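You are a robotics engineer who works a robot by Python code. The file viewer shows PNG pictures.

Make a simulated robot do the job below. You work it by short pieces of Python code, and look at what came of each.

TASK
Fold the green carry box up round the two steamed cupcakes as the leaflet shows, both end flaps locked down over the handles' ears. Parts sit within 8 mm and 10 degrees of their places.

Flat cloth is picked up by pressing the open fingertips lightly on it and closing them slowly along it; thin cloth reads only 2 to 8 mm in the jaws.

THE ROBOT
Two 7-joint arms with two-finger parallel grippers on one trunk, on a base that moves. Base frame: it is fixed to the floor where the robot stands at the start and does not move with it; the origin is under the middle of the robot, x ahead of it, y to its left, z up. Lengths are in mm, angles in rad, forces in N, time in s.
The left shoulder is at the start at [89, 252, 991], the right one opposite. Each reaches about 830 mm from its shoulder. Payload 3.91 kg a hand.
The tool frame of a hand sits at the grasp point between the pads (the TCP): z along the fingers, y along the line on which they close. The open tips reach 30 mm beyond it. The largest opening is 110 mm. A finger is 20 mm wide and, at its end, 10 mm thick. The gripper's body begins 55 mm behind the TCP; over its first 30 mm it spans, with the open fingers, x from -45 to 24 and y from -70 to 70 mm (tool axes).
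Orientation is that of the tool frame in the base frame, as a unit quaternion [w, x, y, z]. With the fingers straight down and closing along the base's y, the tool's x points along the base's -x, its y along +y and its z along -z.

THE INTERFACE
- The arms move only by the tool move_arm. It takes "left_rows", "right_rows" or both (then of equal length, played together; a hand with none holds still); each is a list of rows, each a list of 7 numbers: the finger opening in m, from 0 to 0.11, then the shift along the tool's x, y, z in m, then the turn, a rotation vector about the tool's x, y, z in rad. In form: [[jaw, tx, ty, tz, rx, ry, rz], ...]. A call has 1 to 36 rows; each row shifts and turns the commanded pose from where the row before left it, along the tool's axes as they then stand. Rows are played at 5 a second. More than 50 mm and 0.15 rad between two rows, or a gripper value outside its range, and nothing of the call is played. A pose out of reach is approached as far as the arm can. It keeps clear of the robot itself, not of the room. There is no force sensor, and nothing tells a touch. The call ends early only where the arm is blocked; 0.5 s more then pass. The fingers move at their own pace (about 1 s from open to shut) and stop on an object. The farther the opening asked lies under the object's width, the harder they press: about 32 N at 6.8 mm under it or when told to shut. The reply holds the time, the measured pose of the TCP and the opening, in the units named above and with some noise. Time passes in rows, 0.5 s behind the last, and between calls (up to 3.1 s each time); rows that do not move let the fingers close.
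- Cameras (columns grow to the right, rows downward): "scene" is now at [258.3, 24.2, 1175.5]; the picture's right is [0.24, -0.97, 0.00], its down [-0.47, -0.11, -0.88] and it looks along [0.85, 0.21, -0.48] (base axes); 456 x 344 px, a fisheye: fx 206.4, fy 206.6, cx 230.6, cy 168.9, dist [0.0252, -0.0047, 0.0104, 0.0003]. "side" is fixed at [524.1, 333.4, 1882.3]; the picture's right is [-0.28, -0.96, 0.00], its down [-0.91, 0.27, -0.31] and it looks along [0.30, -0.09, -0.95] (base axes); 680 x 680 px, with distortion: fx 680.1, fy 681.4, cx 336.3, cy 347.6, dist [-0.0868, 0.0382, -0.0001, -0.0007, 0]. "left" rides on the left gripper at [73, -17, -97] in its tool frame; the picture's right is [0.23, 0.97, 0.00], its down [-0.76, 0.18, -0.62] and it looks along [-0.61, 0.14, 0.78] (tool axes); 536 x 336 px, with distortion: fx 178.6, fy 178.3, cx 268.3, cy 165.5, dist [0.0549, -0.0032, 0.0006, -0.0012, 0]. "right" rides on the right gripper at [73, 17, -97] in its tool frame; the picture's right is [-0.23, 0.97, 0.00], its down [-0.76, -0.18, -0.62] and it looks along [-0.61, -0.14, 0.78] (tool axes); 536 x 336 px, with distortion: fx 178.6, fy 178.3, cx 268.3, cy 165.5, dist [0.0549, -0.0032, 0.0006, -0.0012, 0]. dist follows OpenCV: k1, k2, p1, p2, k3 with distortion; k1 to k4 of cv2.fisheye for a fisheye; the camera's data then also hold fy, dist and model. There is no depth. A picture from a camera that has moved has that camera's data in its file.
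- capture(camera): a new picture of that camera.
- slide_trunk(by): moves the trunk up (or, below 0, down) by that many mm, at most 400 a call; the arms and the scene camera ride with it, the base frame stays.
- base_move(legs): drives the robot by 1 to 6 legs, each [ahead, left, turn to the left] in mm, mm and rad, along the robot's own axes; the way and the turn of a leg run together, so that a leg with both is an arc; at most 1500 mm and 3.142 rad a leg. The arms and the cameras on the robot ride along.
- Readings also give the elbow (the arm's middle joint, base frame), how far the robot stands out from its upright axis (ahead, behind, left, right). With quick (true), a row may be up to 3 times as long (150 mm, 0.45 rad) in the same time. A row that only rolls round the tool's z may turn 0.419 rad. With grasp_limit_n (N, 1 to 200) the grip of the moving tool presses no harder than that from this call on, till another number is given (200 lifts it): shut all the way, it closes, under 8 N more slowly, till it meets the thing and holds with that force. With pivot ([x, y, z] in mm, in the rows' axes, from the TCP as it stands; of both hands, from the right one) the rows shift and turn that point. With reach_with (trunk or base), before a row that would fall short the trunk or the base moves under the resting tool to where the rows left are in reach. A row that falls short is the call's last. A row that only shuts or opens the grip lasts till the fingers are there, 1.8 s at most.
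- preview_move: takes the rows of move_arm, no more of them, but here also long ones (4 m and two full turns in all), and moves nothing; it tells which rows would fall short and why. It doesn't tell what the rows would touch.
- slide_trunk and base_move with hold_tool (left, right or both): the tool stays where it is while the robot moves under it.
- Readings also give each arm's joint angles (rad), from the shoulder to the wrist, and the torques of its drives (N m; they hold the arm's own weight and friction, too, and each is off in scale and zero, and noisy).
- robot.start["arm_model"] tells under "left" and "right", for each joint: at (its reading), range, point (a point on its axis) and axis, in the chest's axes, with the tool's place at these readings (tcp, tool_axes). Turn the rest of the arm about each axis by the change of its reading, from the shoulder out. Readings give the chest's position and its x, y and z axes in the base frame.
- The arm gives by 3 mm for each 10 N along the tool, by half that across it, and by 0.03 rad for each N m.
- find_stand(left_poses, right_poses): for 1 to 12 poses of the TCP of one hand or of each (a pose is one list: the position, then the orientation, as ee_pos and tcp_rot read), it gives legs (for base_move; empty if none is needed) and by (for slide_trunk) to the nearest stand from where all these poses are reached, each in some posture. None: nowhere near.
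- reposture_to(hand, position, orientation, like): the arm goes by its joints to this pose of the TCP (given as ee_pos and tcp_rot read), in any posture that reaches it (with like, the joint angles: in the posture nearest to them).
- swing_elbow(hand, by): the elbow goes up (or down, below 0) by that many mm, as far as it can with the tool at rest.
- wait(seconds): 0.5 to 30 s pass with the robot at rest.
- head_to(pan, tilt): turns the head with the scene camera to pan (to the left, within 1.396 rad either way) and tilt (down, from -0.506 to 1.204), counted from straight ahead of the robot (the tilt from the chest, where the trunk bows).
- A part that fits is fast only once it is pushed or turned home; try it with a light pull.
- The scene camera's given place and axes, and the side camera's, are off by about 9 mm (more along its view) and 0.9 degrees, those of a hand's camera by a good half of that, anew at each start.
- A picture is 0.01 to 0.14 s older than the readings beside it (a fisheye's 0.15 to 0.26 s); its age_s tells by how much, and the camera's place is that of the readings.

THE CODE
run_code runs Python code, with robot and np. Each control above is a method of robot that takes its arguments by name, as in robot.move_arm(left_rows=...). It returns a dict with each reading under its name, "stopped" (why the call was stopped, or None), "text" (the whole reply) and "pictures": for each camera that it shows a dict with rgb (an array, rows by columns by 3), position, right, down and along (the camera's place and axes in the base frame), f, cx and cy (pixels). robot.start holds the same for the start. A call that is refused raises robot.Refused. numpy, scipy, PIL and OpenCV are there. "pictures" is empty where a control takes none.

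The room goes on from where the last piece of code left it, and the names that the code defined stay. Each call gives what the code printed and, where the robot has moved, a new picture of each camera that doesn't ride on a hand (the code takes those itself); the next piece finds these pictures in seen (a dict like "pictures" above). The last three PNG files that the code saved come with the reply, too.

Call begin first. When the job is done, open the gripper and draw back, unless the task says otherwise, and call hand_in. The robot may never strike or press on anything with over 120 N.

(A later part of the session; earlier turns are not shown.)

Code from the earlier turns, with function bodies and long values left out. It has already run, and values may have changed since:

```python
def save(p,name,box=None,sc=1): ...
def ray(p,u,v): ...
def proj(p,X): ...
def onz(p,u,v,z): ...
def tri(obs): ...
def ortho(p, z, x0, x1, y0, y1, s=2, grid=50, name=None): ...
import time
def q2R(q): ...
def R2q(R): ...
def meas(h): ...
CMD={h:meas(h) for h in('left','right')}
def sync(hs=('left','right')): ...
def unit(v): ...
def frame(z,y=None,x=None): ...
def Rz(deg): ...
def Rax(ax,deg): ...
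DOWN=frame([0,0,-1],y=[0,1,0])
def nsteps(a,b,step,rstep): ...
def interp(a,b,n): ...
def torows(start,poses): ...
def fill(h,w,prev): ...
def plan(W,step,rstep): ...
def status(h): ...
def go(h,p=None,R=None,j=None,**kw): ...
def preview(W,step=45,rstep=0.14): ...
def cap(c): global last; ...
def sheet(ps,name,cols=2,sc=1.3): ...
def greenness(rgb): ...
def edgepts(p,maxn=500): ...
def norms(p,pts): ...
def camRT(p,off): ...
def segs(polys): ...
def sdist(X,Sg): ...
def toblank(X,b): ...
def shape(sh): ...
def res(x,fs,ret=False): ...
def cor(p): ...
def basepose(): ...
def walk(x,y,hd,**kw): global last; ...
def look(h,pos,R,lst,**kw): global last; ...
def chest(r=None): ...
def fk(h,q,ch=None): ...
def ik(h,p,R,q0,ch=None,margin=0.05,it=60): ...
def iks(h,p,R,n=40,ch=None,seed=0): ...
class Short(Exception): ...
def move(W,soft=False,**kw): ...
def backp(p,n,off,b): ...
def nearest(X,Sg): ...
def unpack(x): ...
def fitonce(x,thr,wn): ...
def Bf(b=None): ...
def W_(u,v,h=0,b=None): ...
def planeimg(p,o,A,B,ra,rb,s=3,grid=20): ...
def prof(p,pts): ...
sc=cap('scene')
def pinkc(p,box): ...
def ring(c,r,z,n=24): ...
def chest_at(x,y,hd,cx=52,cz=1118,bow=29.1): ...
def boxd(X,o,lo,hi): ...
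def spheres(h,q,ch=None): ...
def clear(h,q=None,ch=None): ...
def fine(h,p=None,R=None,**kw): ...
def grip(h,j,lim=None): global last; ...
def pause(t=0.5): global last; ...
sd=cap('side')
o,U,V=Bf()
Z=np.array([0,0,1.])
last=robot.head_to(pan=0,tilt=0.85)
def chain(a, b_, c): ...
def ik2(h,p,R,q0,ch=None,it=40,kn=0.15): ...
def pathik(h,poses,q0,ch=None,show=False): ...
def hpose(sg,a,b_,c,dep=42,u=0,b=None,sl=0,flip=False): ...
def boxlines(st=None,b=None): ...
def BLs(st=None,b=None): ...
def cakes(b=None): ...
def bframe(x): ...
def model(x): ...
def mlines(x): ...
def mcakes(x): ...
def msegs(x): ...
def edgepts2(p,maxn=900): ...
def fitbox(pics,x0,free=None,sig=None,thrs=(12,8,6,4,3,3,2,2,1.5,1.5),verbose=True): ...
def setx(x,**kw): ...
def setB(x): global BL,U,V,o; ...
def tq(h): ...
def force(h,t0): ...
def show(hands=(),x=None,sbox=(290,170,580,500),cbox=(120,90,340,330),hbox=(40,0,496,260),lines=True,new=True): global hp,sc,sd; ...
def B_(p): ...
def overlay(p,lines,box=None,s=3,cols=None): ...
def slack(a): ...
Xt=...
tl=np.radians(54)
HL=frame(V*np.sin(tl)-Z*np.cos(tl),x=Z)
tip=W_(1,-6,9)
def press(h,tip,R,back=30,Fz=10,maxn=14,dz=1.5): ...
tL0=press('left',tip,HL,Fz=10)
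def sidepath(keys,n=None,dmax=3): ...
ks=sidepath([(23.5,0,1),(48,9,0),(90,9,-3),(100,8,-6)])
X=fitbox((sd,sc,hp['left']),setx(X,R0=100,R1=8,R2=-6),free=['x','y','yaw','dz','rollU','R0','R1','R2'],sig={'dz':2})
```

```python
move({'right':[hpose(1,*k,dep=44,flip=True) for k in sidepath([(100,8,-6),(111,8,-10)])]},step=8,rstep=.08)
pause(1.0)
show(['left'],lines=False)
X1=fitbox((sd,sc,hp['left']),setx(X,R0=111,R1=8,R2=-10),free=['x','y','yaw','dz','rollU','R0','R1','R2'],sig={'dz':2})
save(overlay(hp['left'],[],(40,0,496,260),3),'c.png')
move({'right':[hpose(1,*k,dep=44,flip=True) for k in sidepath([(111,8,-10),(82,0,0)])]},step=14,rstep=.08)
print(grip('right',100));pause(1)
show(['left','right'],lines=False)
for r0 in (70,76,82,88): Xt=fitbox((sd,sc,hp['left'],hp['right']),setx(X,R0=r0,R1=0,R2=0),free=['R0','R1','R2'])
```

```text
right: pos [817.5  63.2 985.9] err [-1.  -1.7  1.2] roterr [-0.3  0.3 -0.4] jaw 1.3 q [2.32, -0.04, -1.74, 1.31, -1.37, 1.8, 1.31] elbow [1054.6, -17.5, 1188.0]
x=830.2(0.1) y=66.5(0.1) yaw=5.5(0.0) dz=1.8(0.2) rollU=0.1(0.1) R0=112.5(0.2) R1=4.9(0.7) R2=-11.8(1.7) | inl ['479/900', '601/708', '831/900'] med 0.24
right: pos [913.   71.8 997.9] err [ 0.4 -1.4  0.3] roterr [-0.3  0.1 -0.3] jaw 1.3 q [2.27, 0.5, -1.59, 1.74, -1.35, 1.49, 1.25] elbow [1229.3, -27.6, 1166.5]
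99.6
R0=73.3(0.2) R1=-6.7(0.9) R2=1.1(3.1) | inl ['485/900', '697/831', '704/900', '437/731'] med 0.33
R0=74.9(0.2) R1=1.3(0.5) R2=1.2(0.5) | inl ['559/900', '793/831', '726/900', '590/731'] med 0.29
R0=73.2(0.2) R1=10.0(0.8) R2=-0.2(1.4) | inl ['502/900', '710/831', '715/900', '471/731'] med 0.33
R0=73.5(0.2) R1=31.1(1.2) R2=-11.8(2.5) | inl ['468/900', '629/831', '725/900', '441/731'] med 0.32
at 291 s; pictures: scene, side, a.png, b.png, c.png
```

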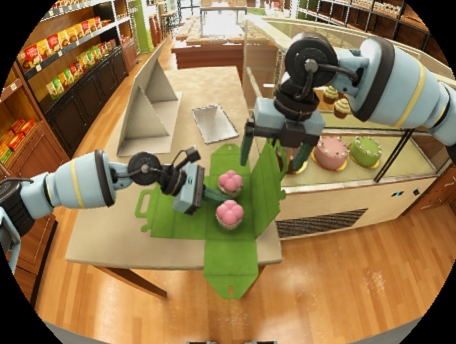

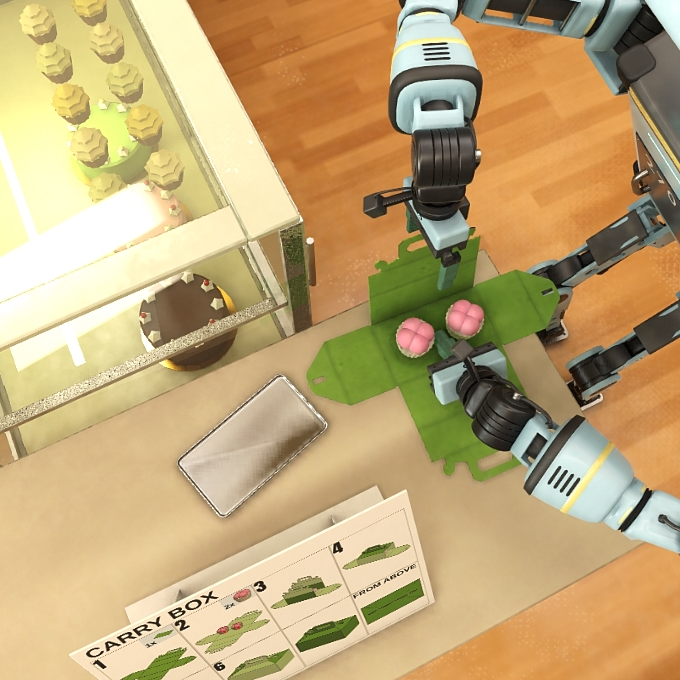

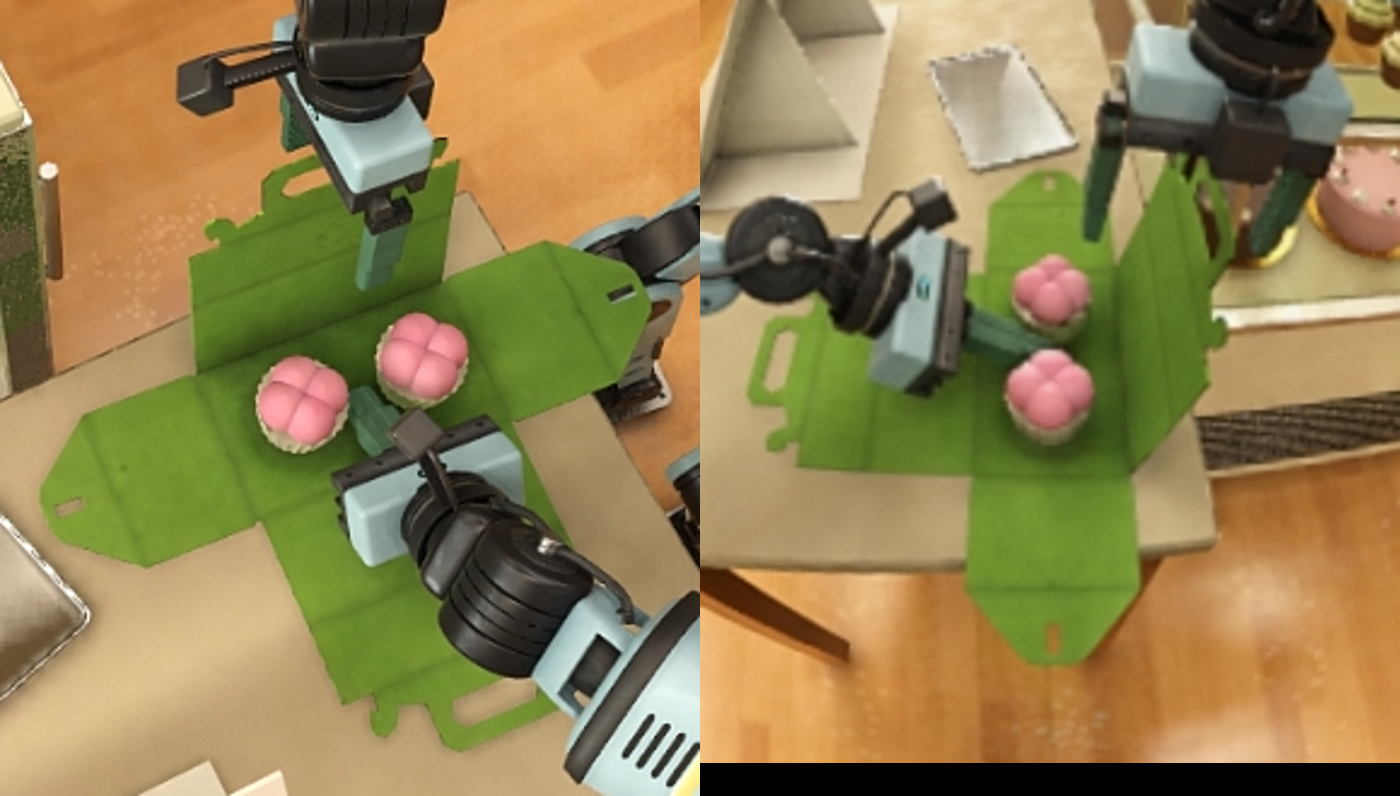

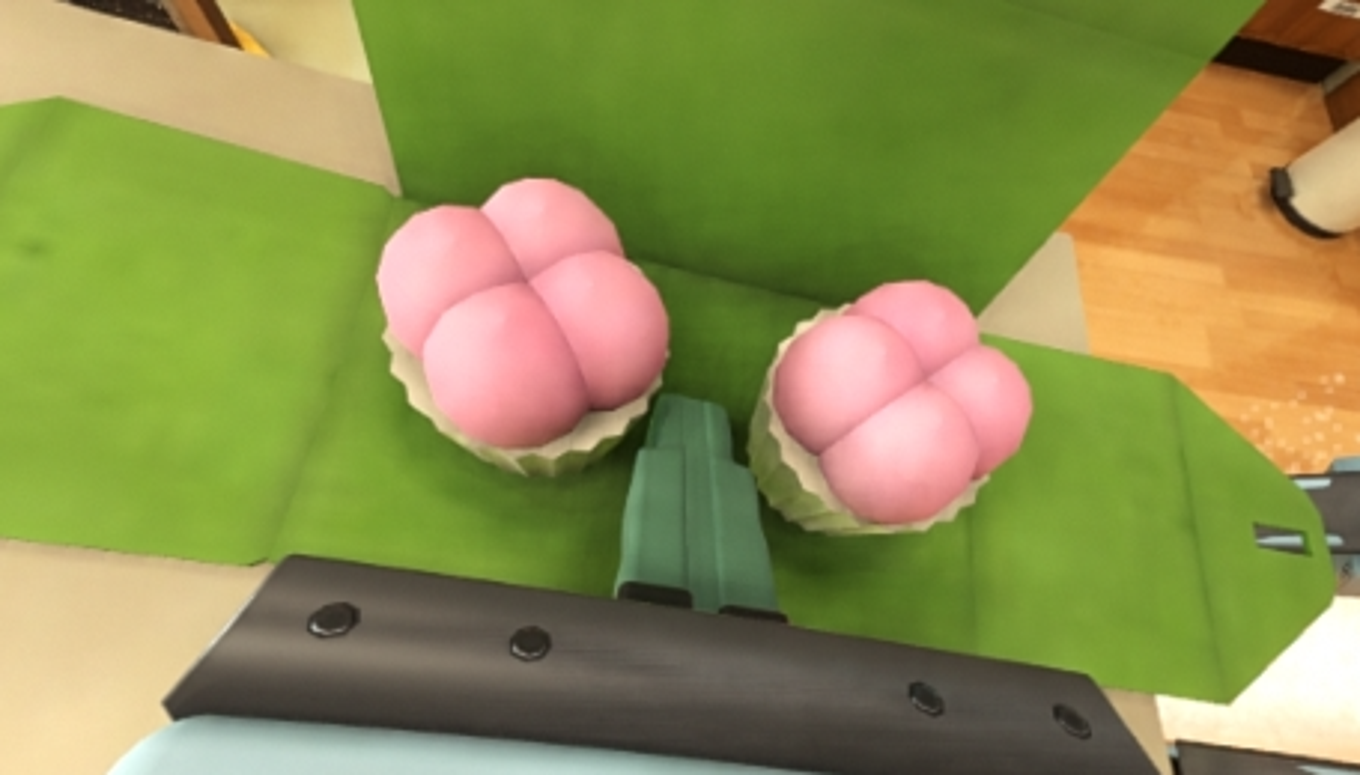

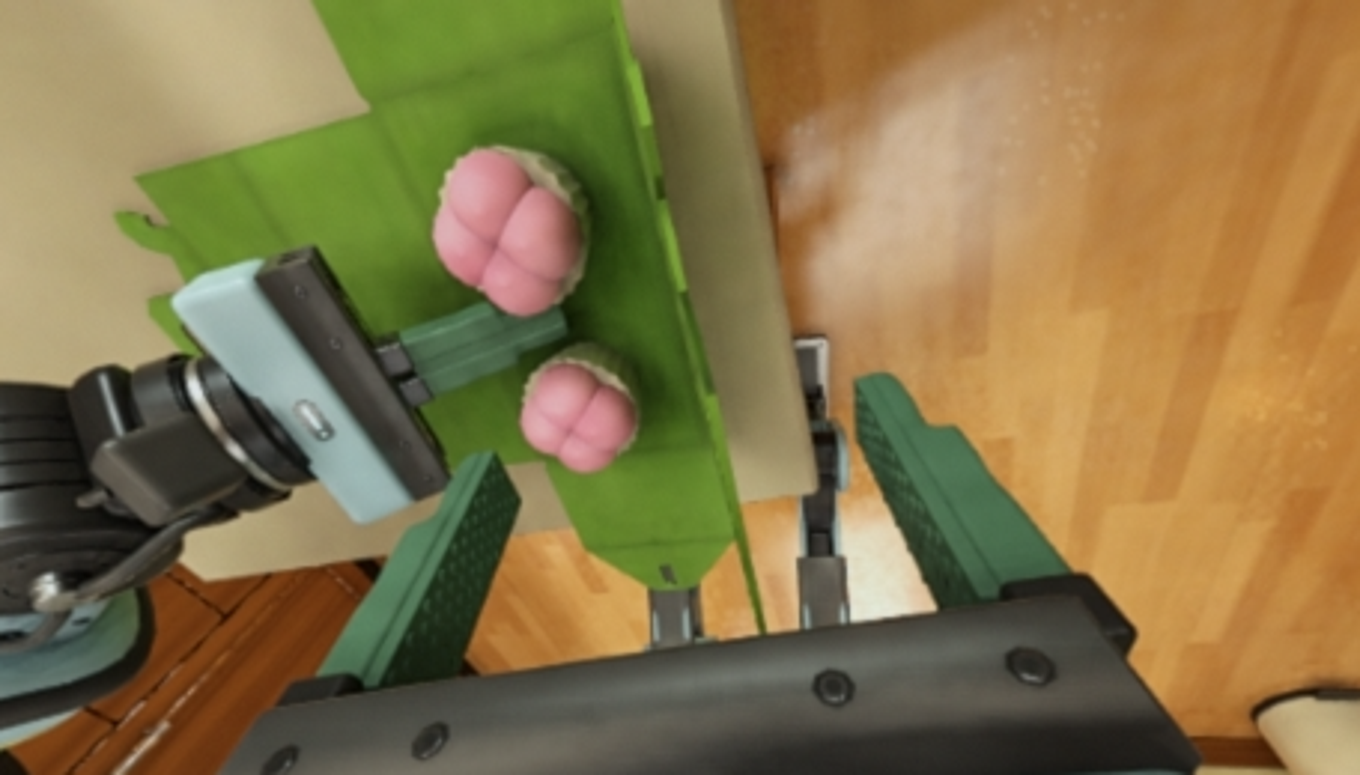

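```python
X=fitbox((sd,sc,hp['left'],hp['right']),setx(X,R0=75,R1=1,R2=1),free=['x','y','yaw','dz','R0','R1','R2'])
go('right',*hpose(1,75,1,1,dep=44,flip=True),step=12)
print(grip('right',0,25));pause(.5)
move({'right':[hpose(1,*k,dep=44,flip=True) for k in sidepath([(75,1,1),(100,9,-6),(111,9,-10)])]},step=14,rstep=.08)
pause(20)
move({'right':[hpose(1,*k,dep=44,flip=True) for k in sidepath([(111,9,-10),(84,0,0)])]},step=14,rstep=.08)
print(grip('right',100));pause(1)
show(['left','right'],lines=False)
for r0 in (76,80,84,88,92): Xt=fitbox((sd,sc,hp['left'],hp['right']),setx(X,R0=r0,R1=0,R2=0),free=['R0','R1','R2'])
```

```text
x=830.4(0.1) y=66.4(0.1) yaw=5.4(0.0) dz=1.2(0.1) R0=74.8(0.2) R1=2.3(0.5) R2=0.2(0.5) | inl ['562/900', '794/831', '727/900', '620/731'] med 0.28
right: pos [931.7  75.2 992.6] err [ 0.1  0.4 -1.2] roterr [-0.2 -0.2 -0.3] jaw 99.6 q [2.23, 0.59, -1.56, 1.78, -1.34, 1.43, 1.2] elbow [1260.1, -33.3, 1152.6]
1.6
right: pos [815.6  63.4 985.1] err [-1.3 -1.4  1.1] roterr [-0.1  0.3 -0.3] jaw 1.6 q [2.33, -0.06, -1.75, 1.29, -1.37, 1.79, 1.31] elbow [1046.5, -20.2, 1187.7]
right: pos [905.8  72.5 997.9] err [-0.7 -0.1 -0.4] roterr [-0.3  0.1 -0.3] jaw 1.6 q [2.27, 0.46, -1.59, 1.72, -1.36, 1.52, 1.26] elbow [1217.7, -21.0, 1169.3]
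100.1
R0=83.1(0.2) R1=-8.5(0.6) R2=2.4(0.8) | inl ['500/900', '720/821', '793/900', '564/882'] med 0.37
R0=83.1(0.2) R1=-9.1(0.5) R2=9.9(0.7) | inl ['497/900', '734/821', '792/900', '638/882'] med 0.38
R0=83.0(0.2) R1=1.1(0.5) R2=0.3(0.8) | inl ['564/900', '780/821', '798/900', '632/882'] med 0.37
R0=83.0(0.2) R1=2.6(0.6) R2=3.0(0.9) | inl ['525/900', '728/821', '798/900', '620/882'] med 0.38
R0=82.8(0.2) R1=11.7(0.7) R2=9.6(1.2) | inl ['466/900', '609/821', '798/900', '596/882'] med 0.37
at 322 s; pictures: scene, side, a.png, b.png, c.png
```

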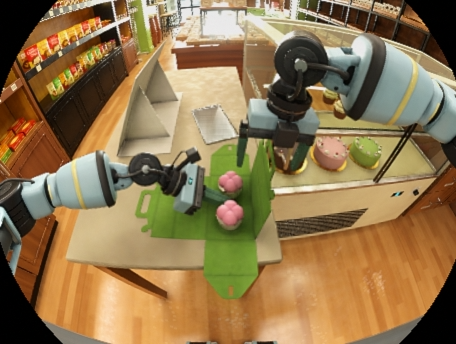

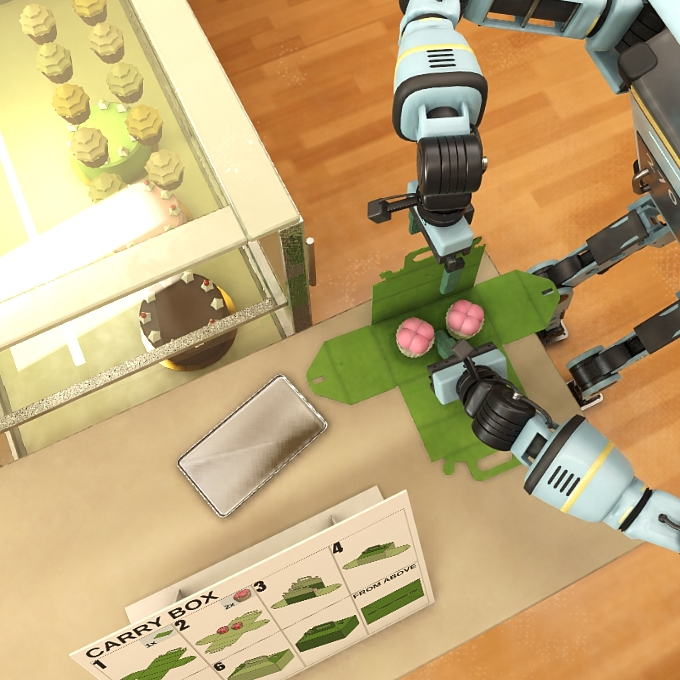

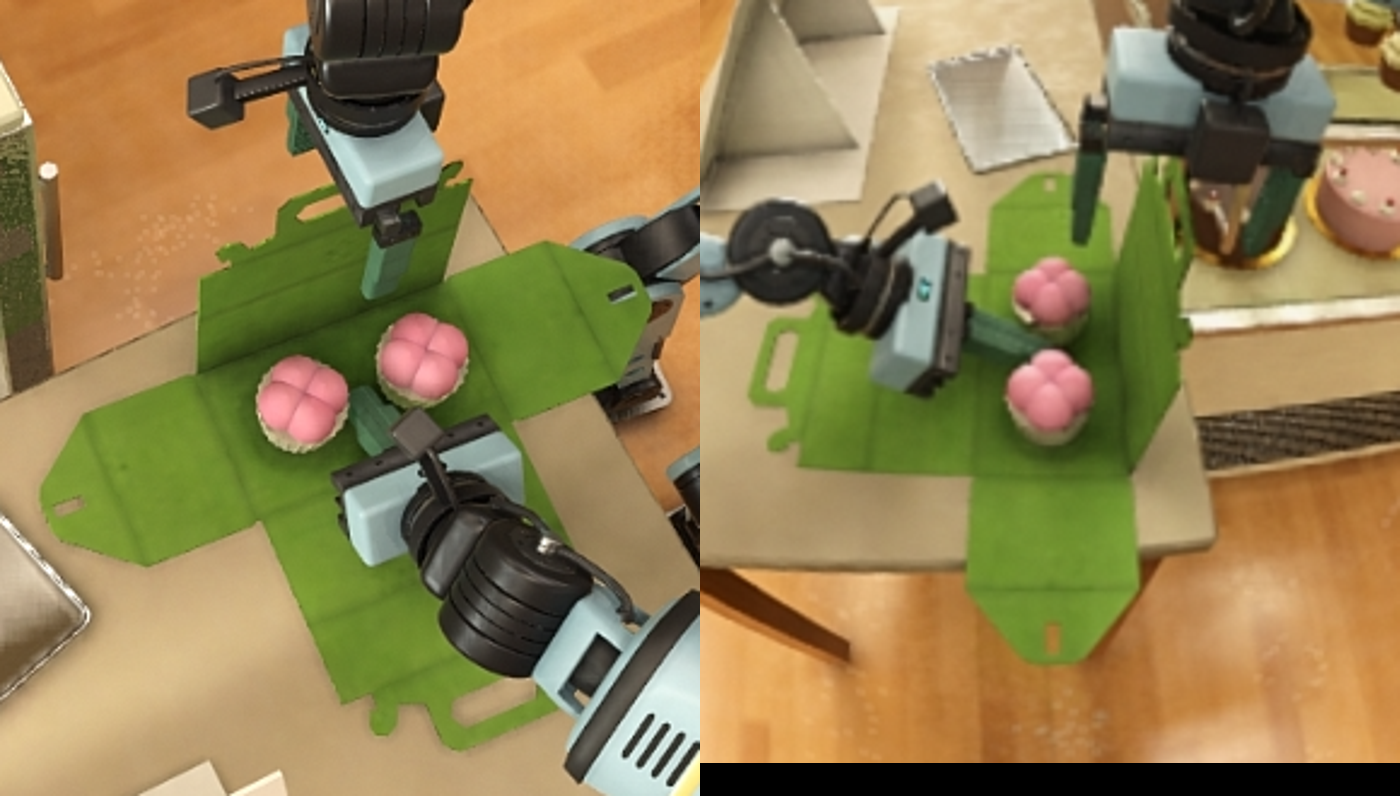

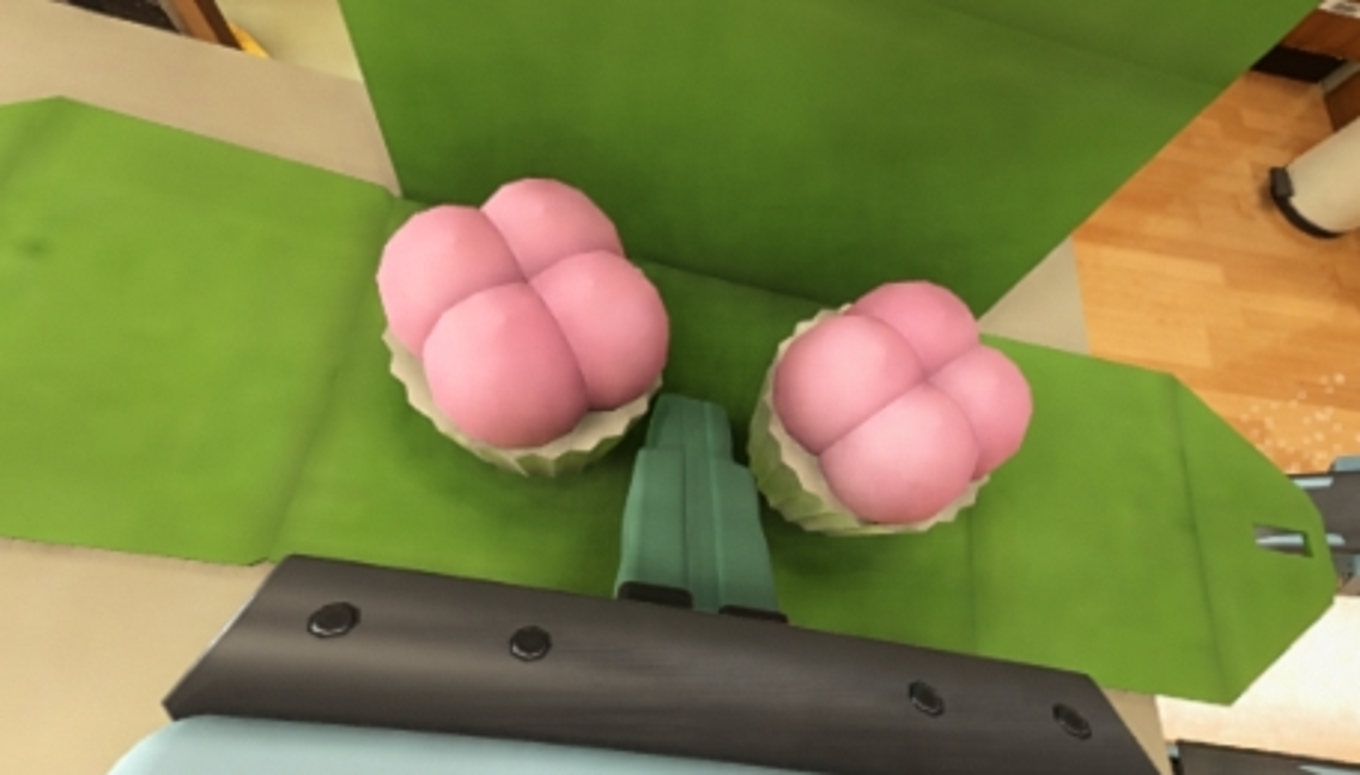

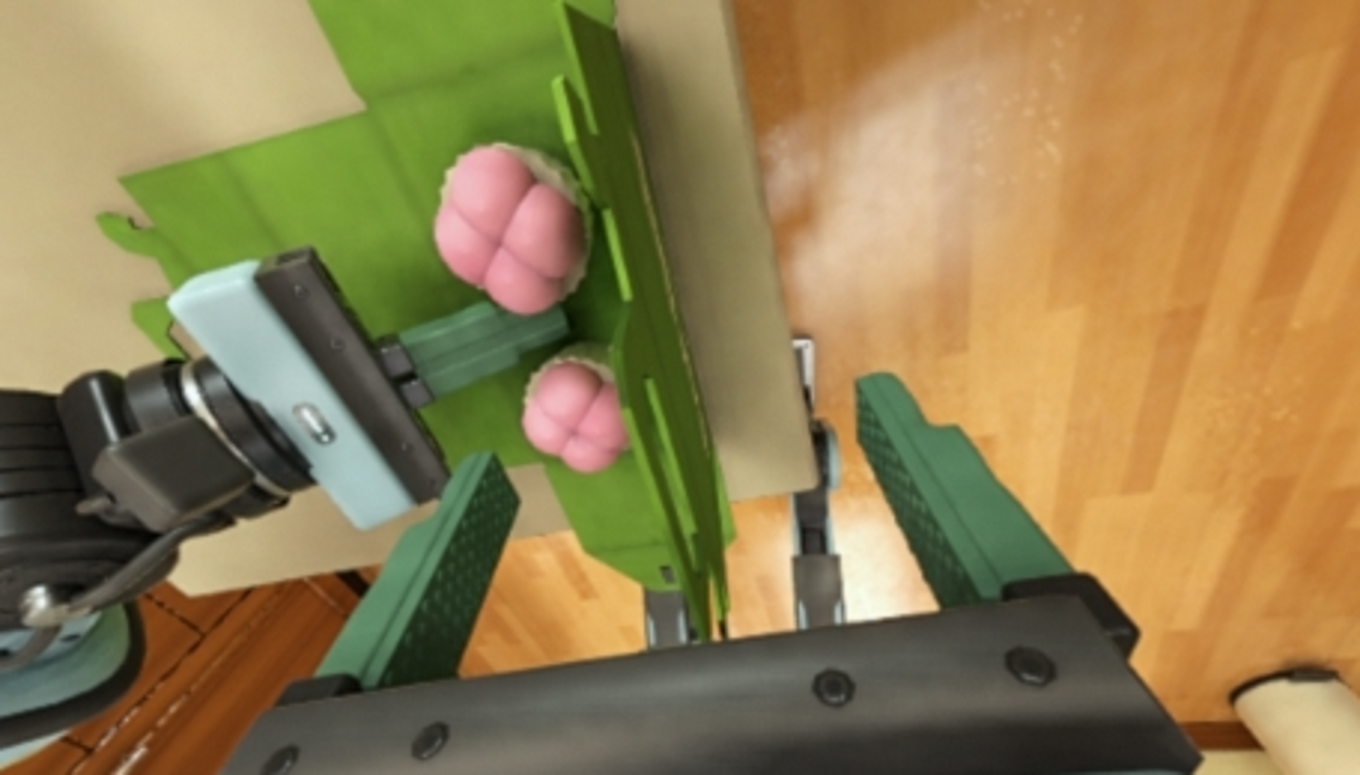

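```python
T0=time.time()
go('right',*hpose(1,83,1,1,dep=44,flip=True),step=12)
print(grip('right',0,25));pause(.5)
move({'right':[hpose(1,*k,dep=44,flip=True) for k in sidepath([(83,1,1),(100,9,-6),(111,9,-10)])]},step=14,rstep=.08)
pause(30);pause(30)
move({'right':[hpose(1,*k,dep=44,flip=True) for k in sidepath([(111,9,-10),(88,0,0)])]},step=14,rstep=.08)
print(grip('right',100));pause(1)
show(['left','right'],lines=False)
for r0 in (84,87,90,93): Xt=fitbox((sd,sc,hp['left'],hp['right']),setx(X,R0=r0,R1=0,R2=0),free=['R0','R1','R2'])
pause(20)
show(['left','right'],lines=False)
for r0 in (84,87,90): Xt=fitbox((sd,sc,hp['left'],hp['right']),setx(X,R0=r0,R1=0,R2=0),free=['R0','R1','R2'])
print(time.time()-T0)
```

```text
right: pos [907.7  72.4 998.7] err [ 0.6 -0.3  0.5] roterr [ 0.  -0.1 -0.3] jaw 100.1 q [2.27, 0.46, -1.59, 1.71, -1.36, 1.52, 1.26] elbow [1216.2, -21.0, 1170.0]
1.5
right: pos [817.7  64.  985. ] err [ 0.8 -0.8  1. ] roterr [-0.1  0.2 -0.3] jaw 1.3 q [2.34, -0.05, -1.75, 1.29, -1.36, 1.8, 1.3] elbow [1048.9, -19.7, 1190.1]
right: pos [893.7  70.6 998.8] err [-0.3 -0.9 -0.4] roterr [-0.2  0.1 -0.3] jaw 1.3 q [2.3, 0.39, -1.62, 1.67, -1.36, 1.56, 1.28] elbow [1192.8, -14.2, 1177.8]
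100.4
R0=87.3(0.2) R1=-7.9(0.5) R2=5.1(0.9) | inl ['517/900', '661/758', '810/900', '672/900'] med 0.33
R0=87.3(0.2) R1=0.8(0.5) R2=0.8(0.8) | inl ['566/900', '709/758', '833/900', '666/900'] med 0.32
R0=87.3(0.2) R1=1.1(0.5) R2=0.8(0.8) | inl ['566/900', '709/758', '833/900', '666/900'] med 0.33
R0=87.0(0.2) R1=7.6(0.6) R2=-4.0(1.2) | inl ['509/900', '624/758', '833/900', '650/900'] med 0.33
R0=87.3(0.2) R1=-7.2(0.5) R2=2.6(0.9) | inl ['518/900', '668/769', '792/900', '683/878'] med 0.32
R0=87.2(0.2) R1=0.9(0.5) R2=0.9(0.8) | inl ['561/900', '719/769', '809/900', '676/878'] med 0.32
R0=87.2(0.2) R1=1.6(0.5) R2=-0.3(0.8) | inl ['559/900', '719/769', '809/900', '676/878'] med 0.33
112.84554839134216
at 413 s; pictures: scene, side, a.png, b.png, c.png
```

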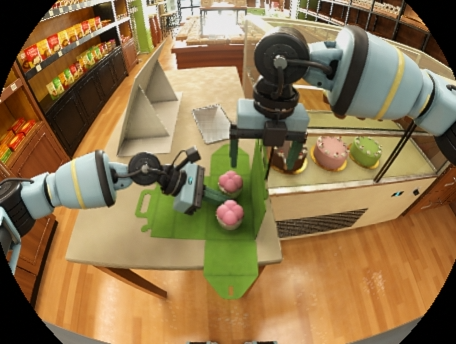

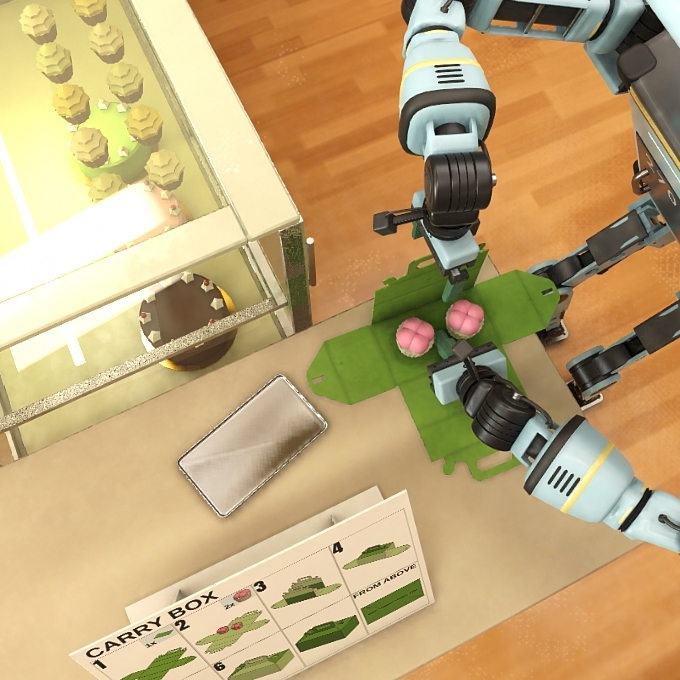

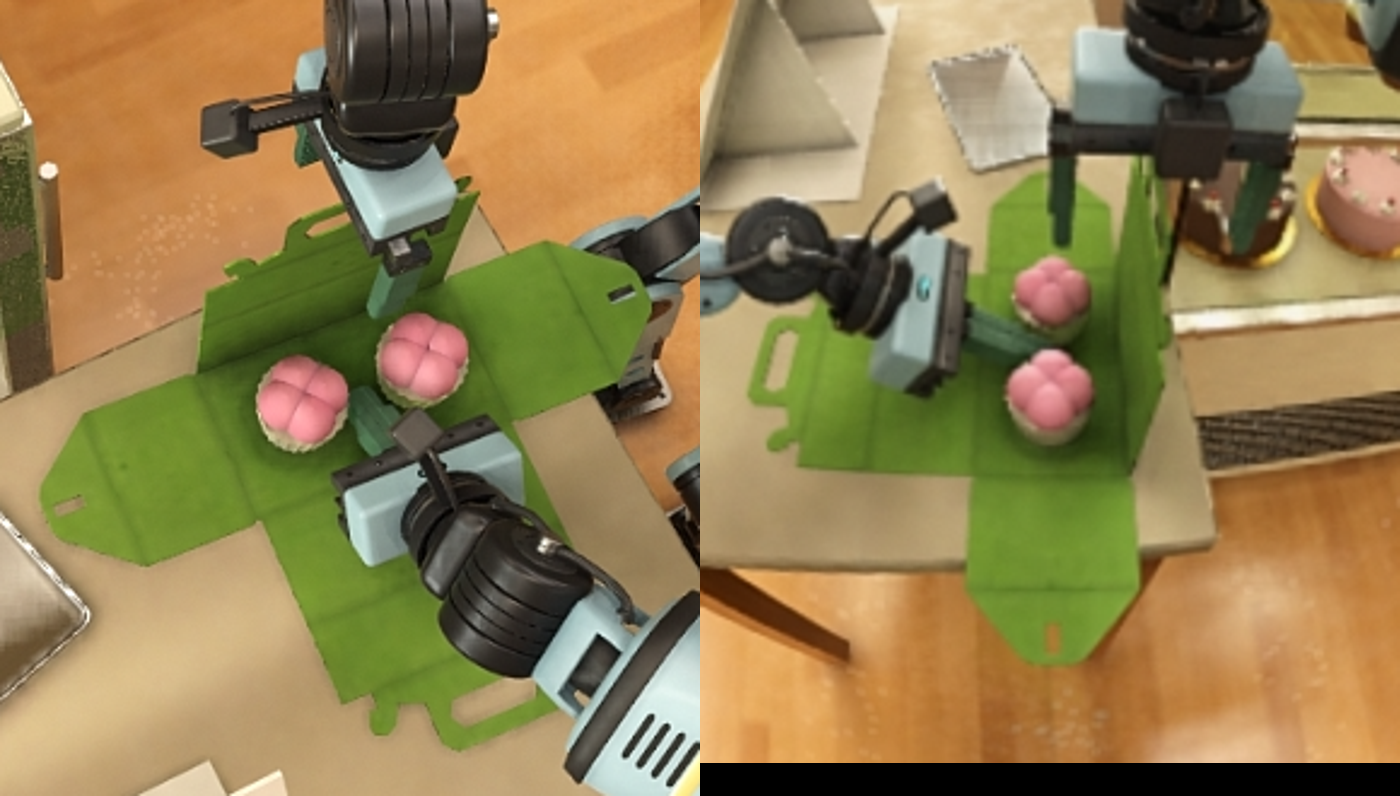

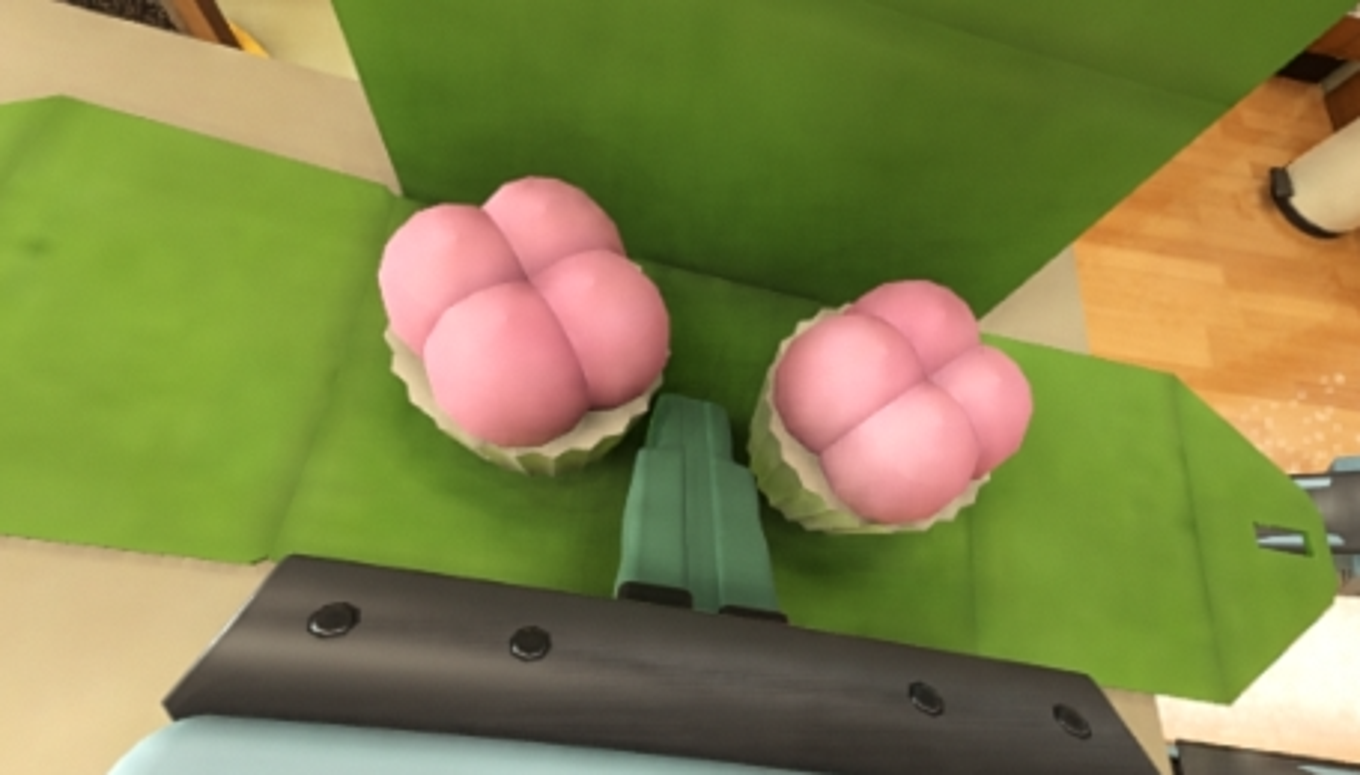

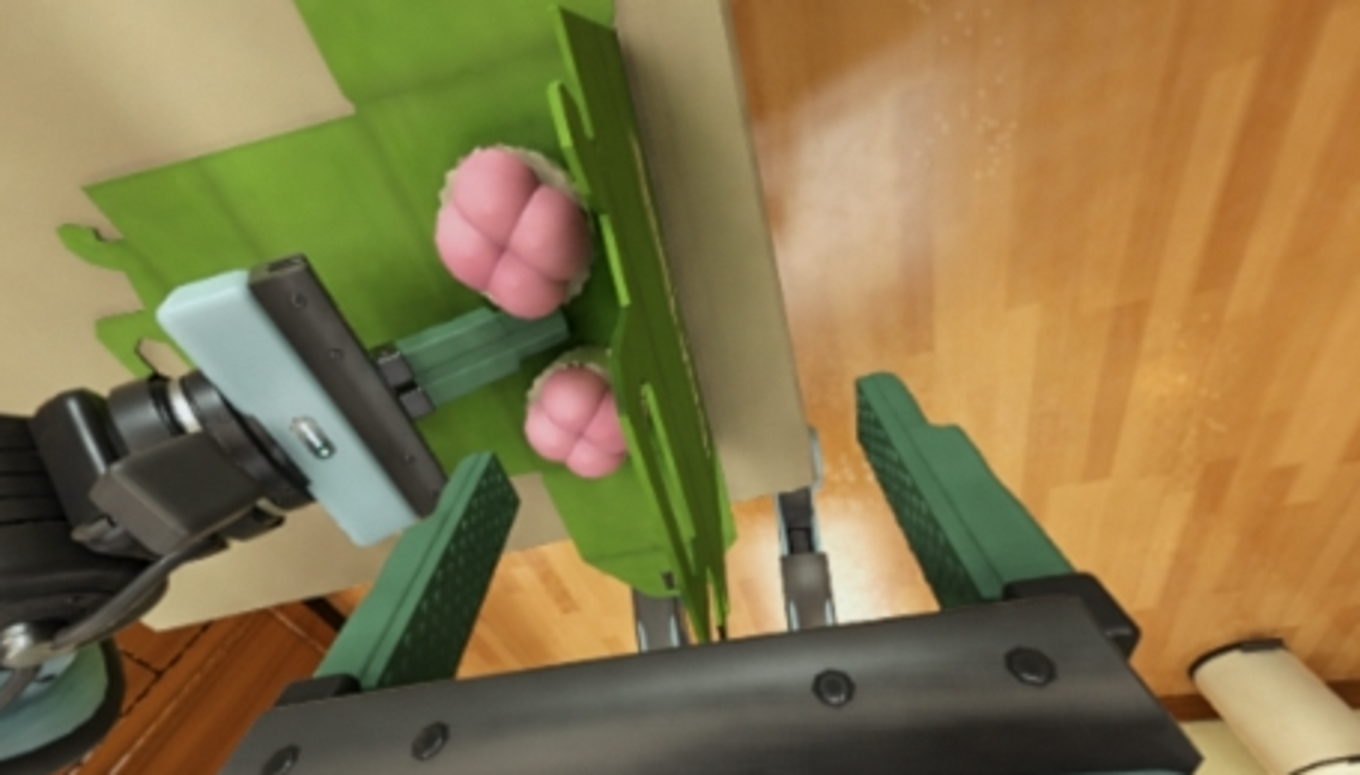

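```python
X=setx(X,R0=87.3,R1=1,R2=.8,dz=0.8,rollU=0)
go('right',CMD['right'][0]+Z*70,step=20)
go('left',CMD['left'][0]+Z*9,step=4,tol=9)
go('left',CMD['left'][0]-HL[:,2]*80+Z*10,step=20)
go('left',W_(0,-240,130),Rz(X[2]+90)@DOWN,22,step=25,rstep=.14)
show(['left'],lines=False)
X=fitbox((sd,sc,hp['left']),X,free=['x','y','yaw','dz','R0']);setB(X)
def barpose(a,b_,c,pen=0,bb=None):
    o,U,V=Bf(bb);p0,p1,p2,p3,e=chain(a,b_,c);t=p2+50.3*e;n=np.array([-e[1],e[0]]);t=t+n*(30-1.0-pen)
    return o-t[0]*V+t[1]*Z,frame(n[0]*V-n[1]*Z,x=-U)
r_=pathik('left',[barpose(*k) for k in [(0,0,0),(10,3,0),(20,6,0),(30,7,0),(40,8,0),(50,8,0),(55,8,0)]],last['left_joint angles'],show=True)
tl=np.radians(45);dirh=U*np.cos(np.radians(20))-V*np.sin(np.radians(20))
HR=frame(dirh*np.sin(tl)-Z*np.cos(tl),x=-dirh)
r_=pathik('right',[(W_(-82,-22,8)-HR[:,2]*30,HR)],[2.2,.5,-1.7,2,-1.6,1.2,-1.6],show=True)
```

```text
right: pos [ 893.6   71.8 1068.6] err [-0.4  0.3 -0.6] roterr [-0.3  0.2 -0.1] jaw 100.4 q [2.4, 0.37, -1.56, 1.59, -1.25, 1.66, 1.25] elbow [1188.7, -26.8, 1212.7]
left: pos [802.3  63.  848.8] err [ 1.4 -0.1 -0.3] roterr [-0.1  0.3 -0.1] jaw 0.0 q [1.79, 0.69, -1.62, 1.74, -1.12, 0.62, -0.92] elbow [415.2, -141.1, 1027.3]
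left: pos [737.5  57.8 905.5] err [ 1.1  0.4 -0.7] roterr [ 0.1  0.2 -0.1] jaw 0.0 q [1.84, 0.87, -1.53, 1.83, -1.02, 0.77, -0.96] elbow [369.3, -173.6, 1053.3]
left: pos [594.9  43.9 951.9] err [ 2.2 -1.2  0.9] roterr [ 0.1 -0.1 -0. ] jaw 21.7 q [2.2, 0.86, -1.63, 1.87, -1.48, 1.58, -2.14] elbow [369.0, -169.6, 1135.9]
x=831.3(0.1) y=65.2(0.1) yaw=5.3(0.0) dz=0.6(0.2) R0=87.3(0.1) | inl ['600/900', '810/834', '665/900'] med 0.25
[590.7  42.9 849.3] 0 [2.04, 0.86, -1.72, 1.86, -1.65, 1.4, -2.14] [ 370.  -166.1 1092.4] {'case': 330, 'leaf': 132, 'table': 0}
[601.1  43.9 886.1] 0 [2.17, 0.73, -1.79, 1.86, -1.65, 1.6, -2.02] [ 400.5 -134.9 1123.7] {'case': 305, 'leaf': 138, 'table': 25}
[618.8  45.5 919.9] 0 [2.36, 0.53, -1.98, 1.81, -1.55, 1.69, -1.93] [ 451.8 -105.3 1178.2] {'case': 258, 'leaf': 141, 'table': 49}
[639.8  47.5 946.8] 0 [2.52, 0.31, -2.16, 1.74, -1.41, 1.7, -1.9] [ 517.2  -90.8 1229.6] {'case': 214, 'leaf': 150, 'table': 69}
[665.5  49.9 969.4] 0 [2.58, 0.11, -2.25, 1.64, -1.31, 1.79, -1.9] [ 581.5  -83.4 1249.5] {'case': 173, 'leaf': 168, 'table': 87}
[692.9  52.4 986.2] 0 [2.58, -0.05, -2.3, 1.52, -1.27, 1.91, -1.93] [ 635.9  -80.3 1248.8] {'case': 140, 'leaf': 181, 'table': 100}
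[707.6  53.8 992.8] 0 [2.57, -0.13, -2.32, 1.45, -1.26, 1.97, -1.95] [ 661.6  -79.8 1243.2] {'case': 126, 'leaf': 187, 'table': 106}
[826.  -37.6 850.2] 0 [2.22, 0.09, -2.13, 2.28, -2.58, 1.41, -1.02] [1100.5   -3.4 1139.1] {'case': 203, 'leaf': 312, 'table': 4}
at 419 s; pictures: scene, side, a.png, b.png
```

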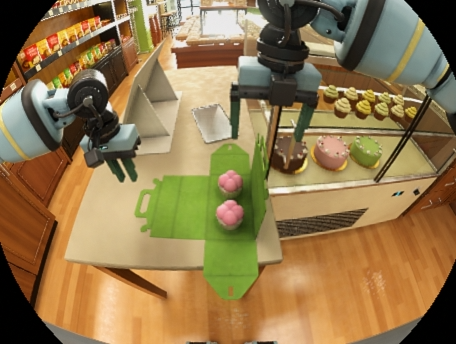

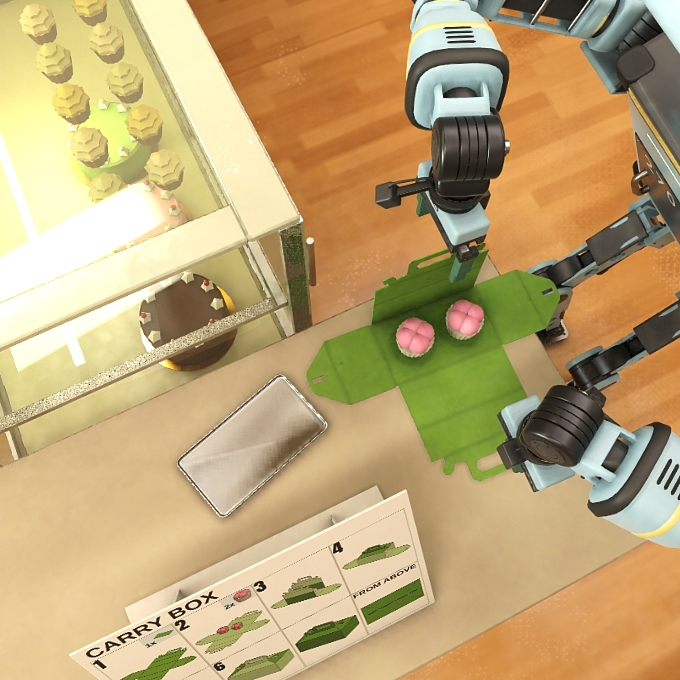

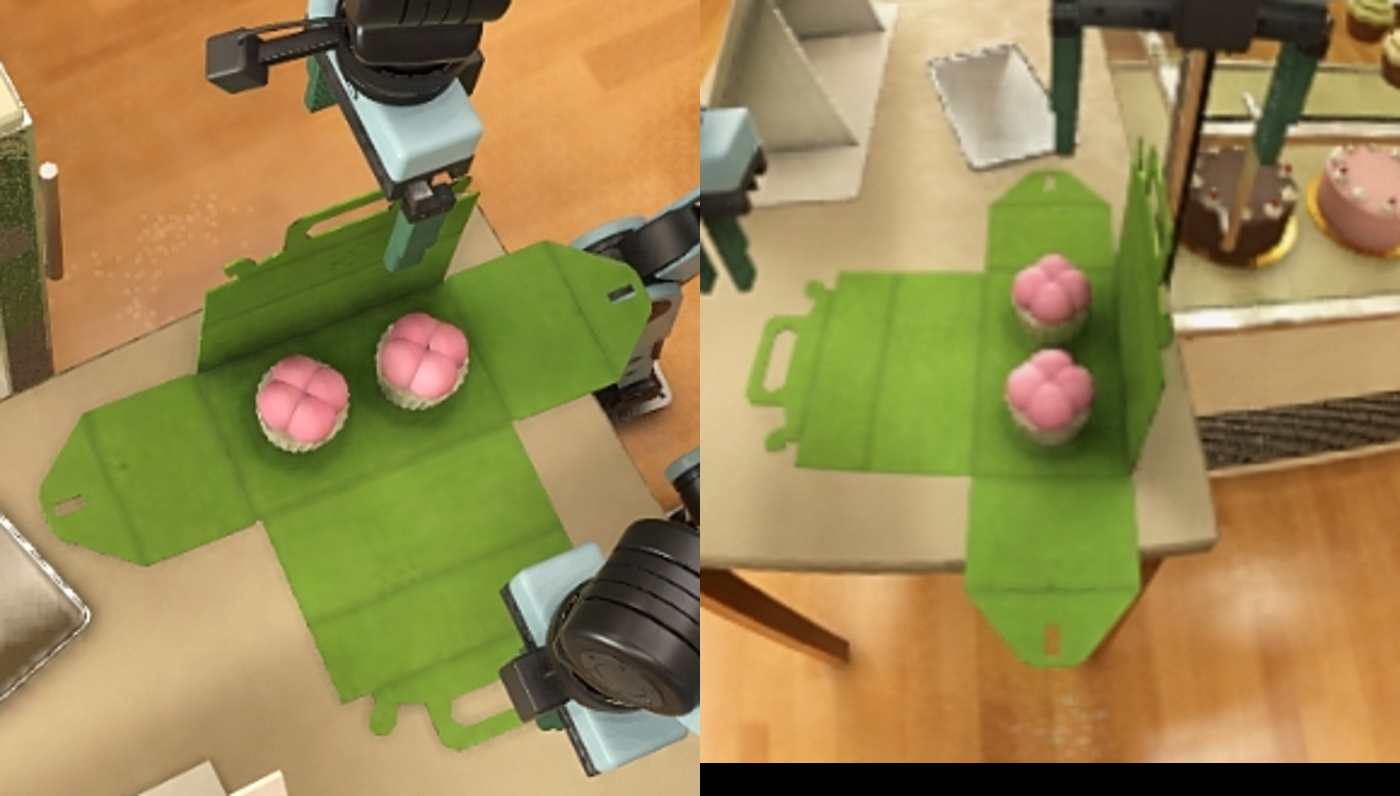

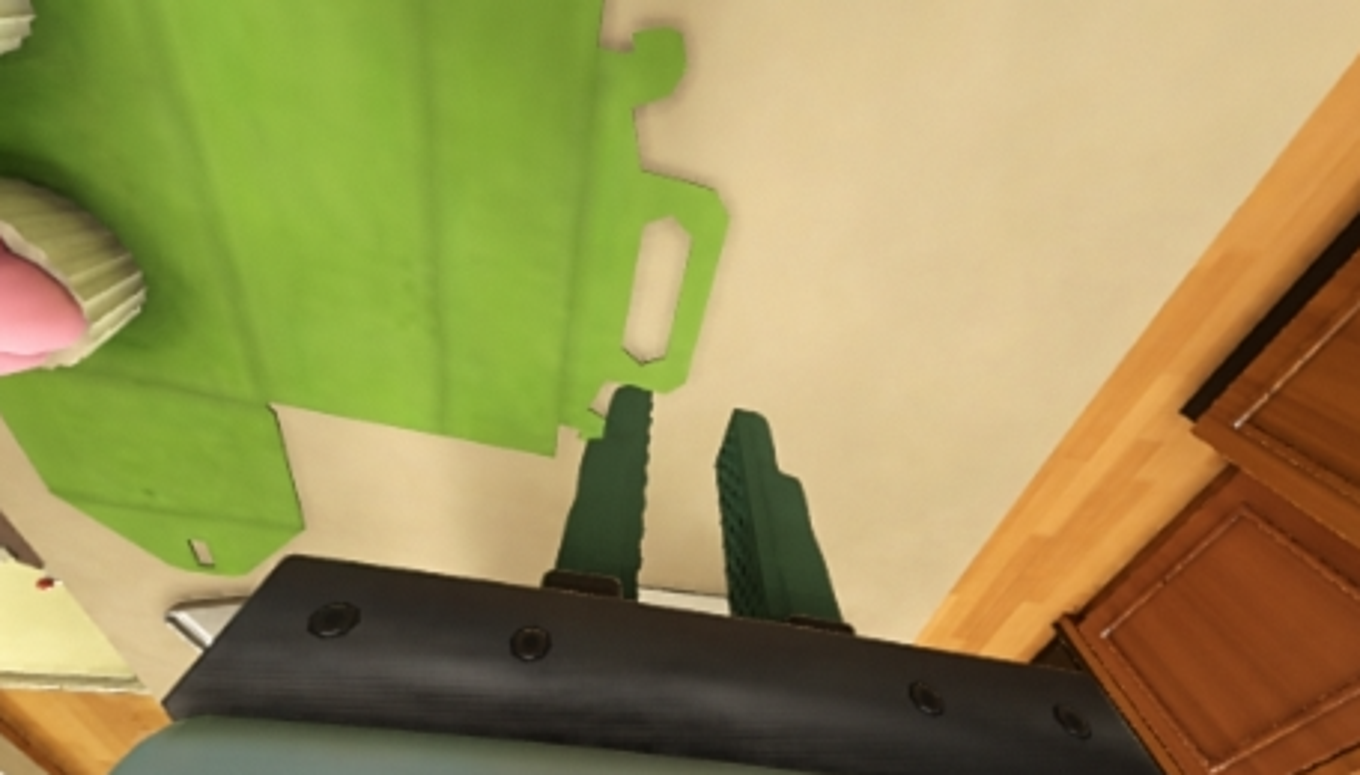

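```python
D=Rz(X[2]+90)@DOWN
b0=basepose();walk(b0[0]+6,b0[1]-62,95.4)
go('right',W_(-100,100,260),Rz(-90)@D,0,step=30,rstep=.14)
go('right',W_(-170,40,200),D,0,step=30,rstep=.14)
tipR=W_(-82,-24,7.5)
go('right',tipR-HR[:,2]*(30+70)+Z*25,HR,step=25);print(grip('right',0,30))
tR0=press('right',tipR,HR,Fz=13)
show(['right'])
```

```text
None [887.2, -493.3, 1.661]
right: pos [ 939.9  -25.6 1078.3] err [-0.2 -0.5 -2.7] roterr [-0.1  0.3 -0.2] jaw 0.1 q [2.39, 0.49, -1.45, 1.78, -1.25, 1.76, -0.23] elbow [1233.1, -93.1, 1200.8]
right: pos [ 887.7 -100.9 1019.5] err [ 0.9 -0.5 -1.5] roterr [ 0.1 -0.1  0. ] jaw 0.1 q [2.2, 0.35, -1.38, 1.99, -1.37, 1.74, -1.47] elbow [1189.2, -70.3, 1152.1]
right: pos [844.7 -83.3 922.5] err [-0.4 -0.7 -1.7] roterr [ 0.1 -0.1  0.2] jaw 0.1 q [2.09, 0.31, -1.77, 2.34, -2.48, 1.56, -1.38] elbow [1175.6, -66.9, 1104.1]
0.1
0 [-81.6 -24.   12. ] [-83.2 -23.2   8.8] [-0.9 -0.1 -0.3]
1 [-81.6 -24.   10.5] [-83.3 -23.3   7.9] [-1.4  0.8 -1.3]
2 [-81.6 -24.    9. ] [-83.4 -23.3   7.7] [-1.6  1.8 -5. ]
3 [-81.6 -24.    7.5] [-83.4 -23.3   7.6] [ 1.6  0.3 -5.2]
4 [-81.6 -24.    6. ] [-83.4 -23.2   7.4] [  0.7   1.  -10.2]
5 [-81.6 -24.    4.5] [-82.6 -24.3   8.1] [ -2.5   0.5 -12.4]
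6 [-81.6 -24.    3. ] [-81.2 -25.6   7.7] [  1.1  -0.7 -13.3]
right: pos [822.3 -37.2 849.9] err [-1.7  0.2  4.7] roterr [-0.1 -0.8  0.3] jaw 0.1 q [1.96, 0.28, -1.89, 2.11, -2.67, 1.38, -1.42] elbow [1168.1, -69.2, 1062.5]
at 436 s; pictures: scene, side, a.png, b.png
```

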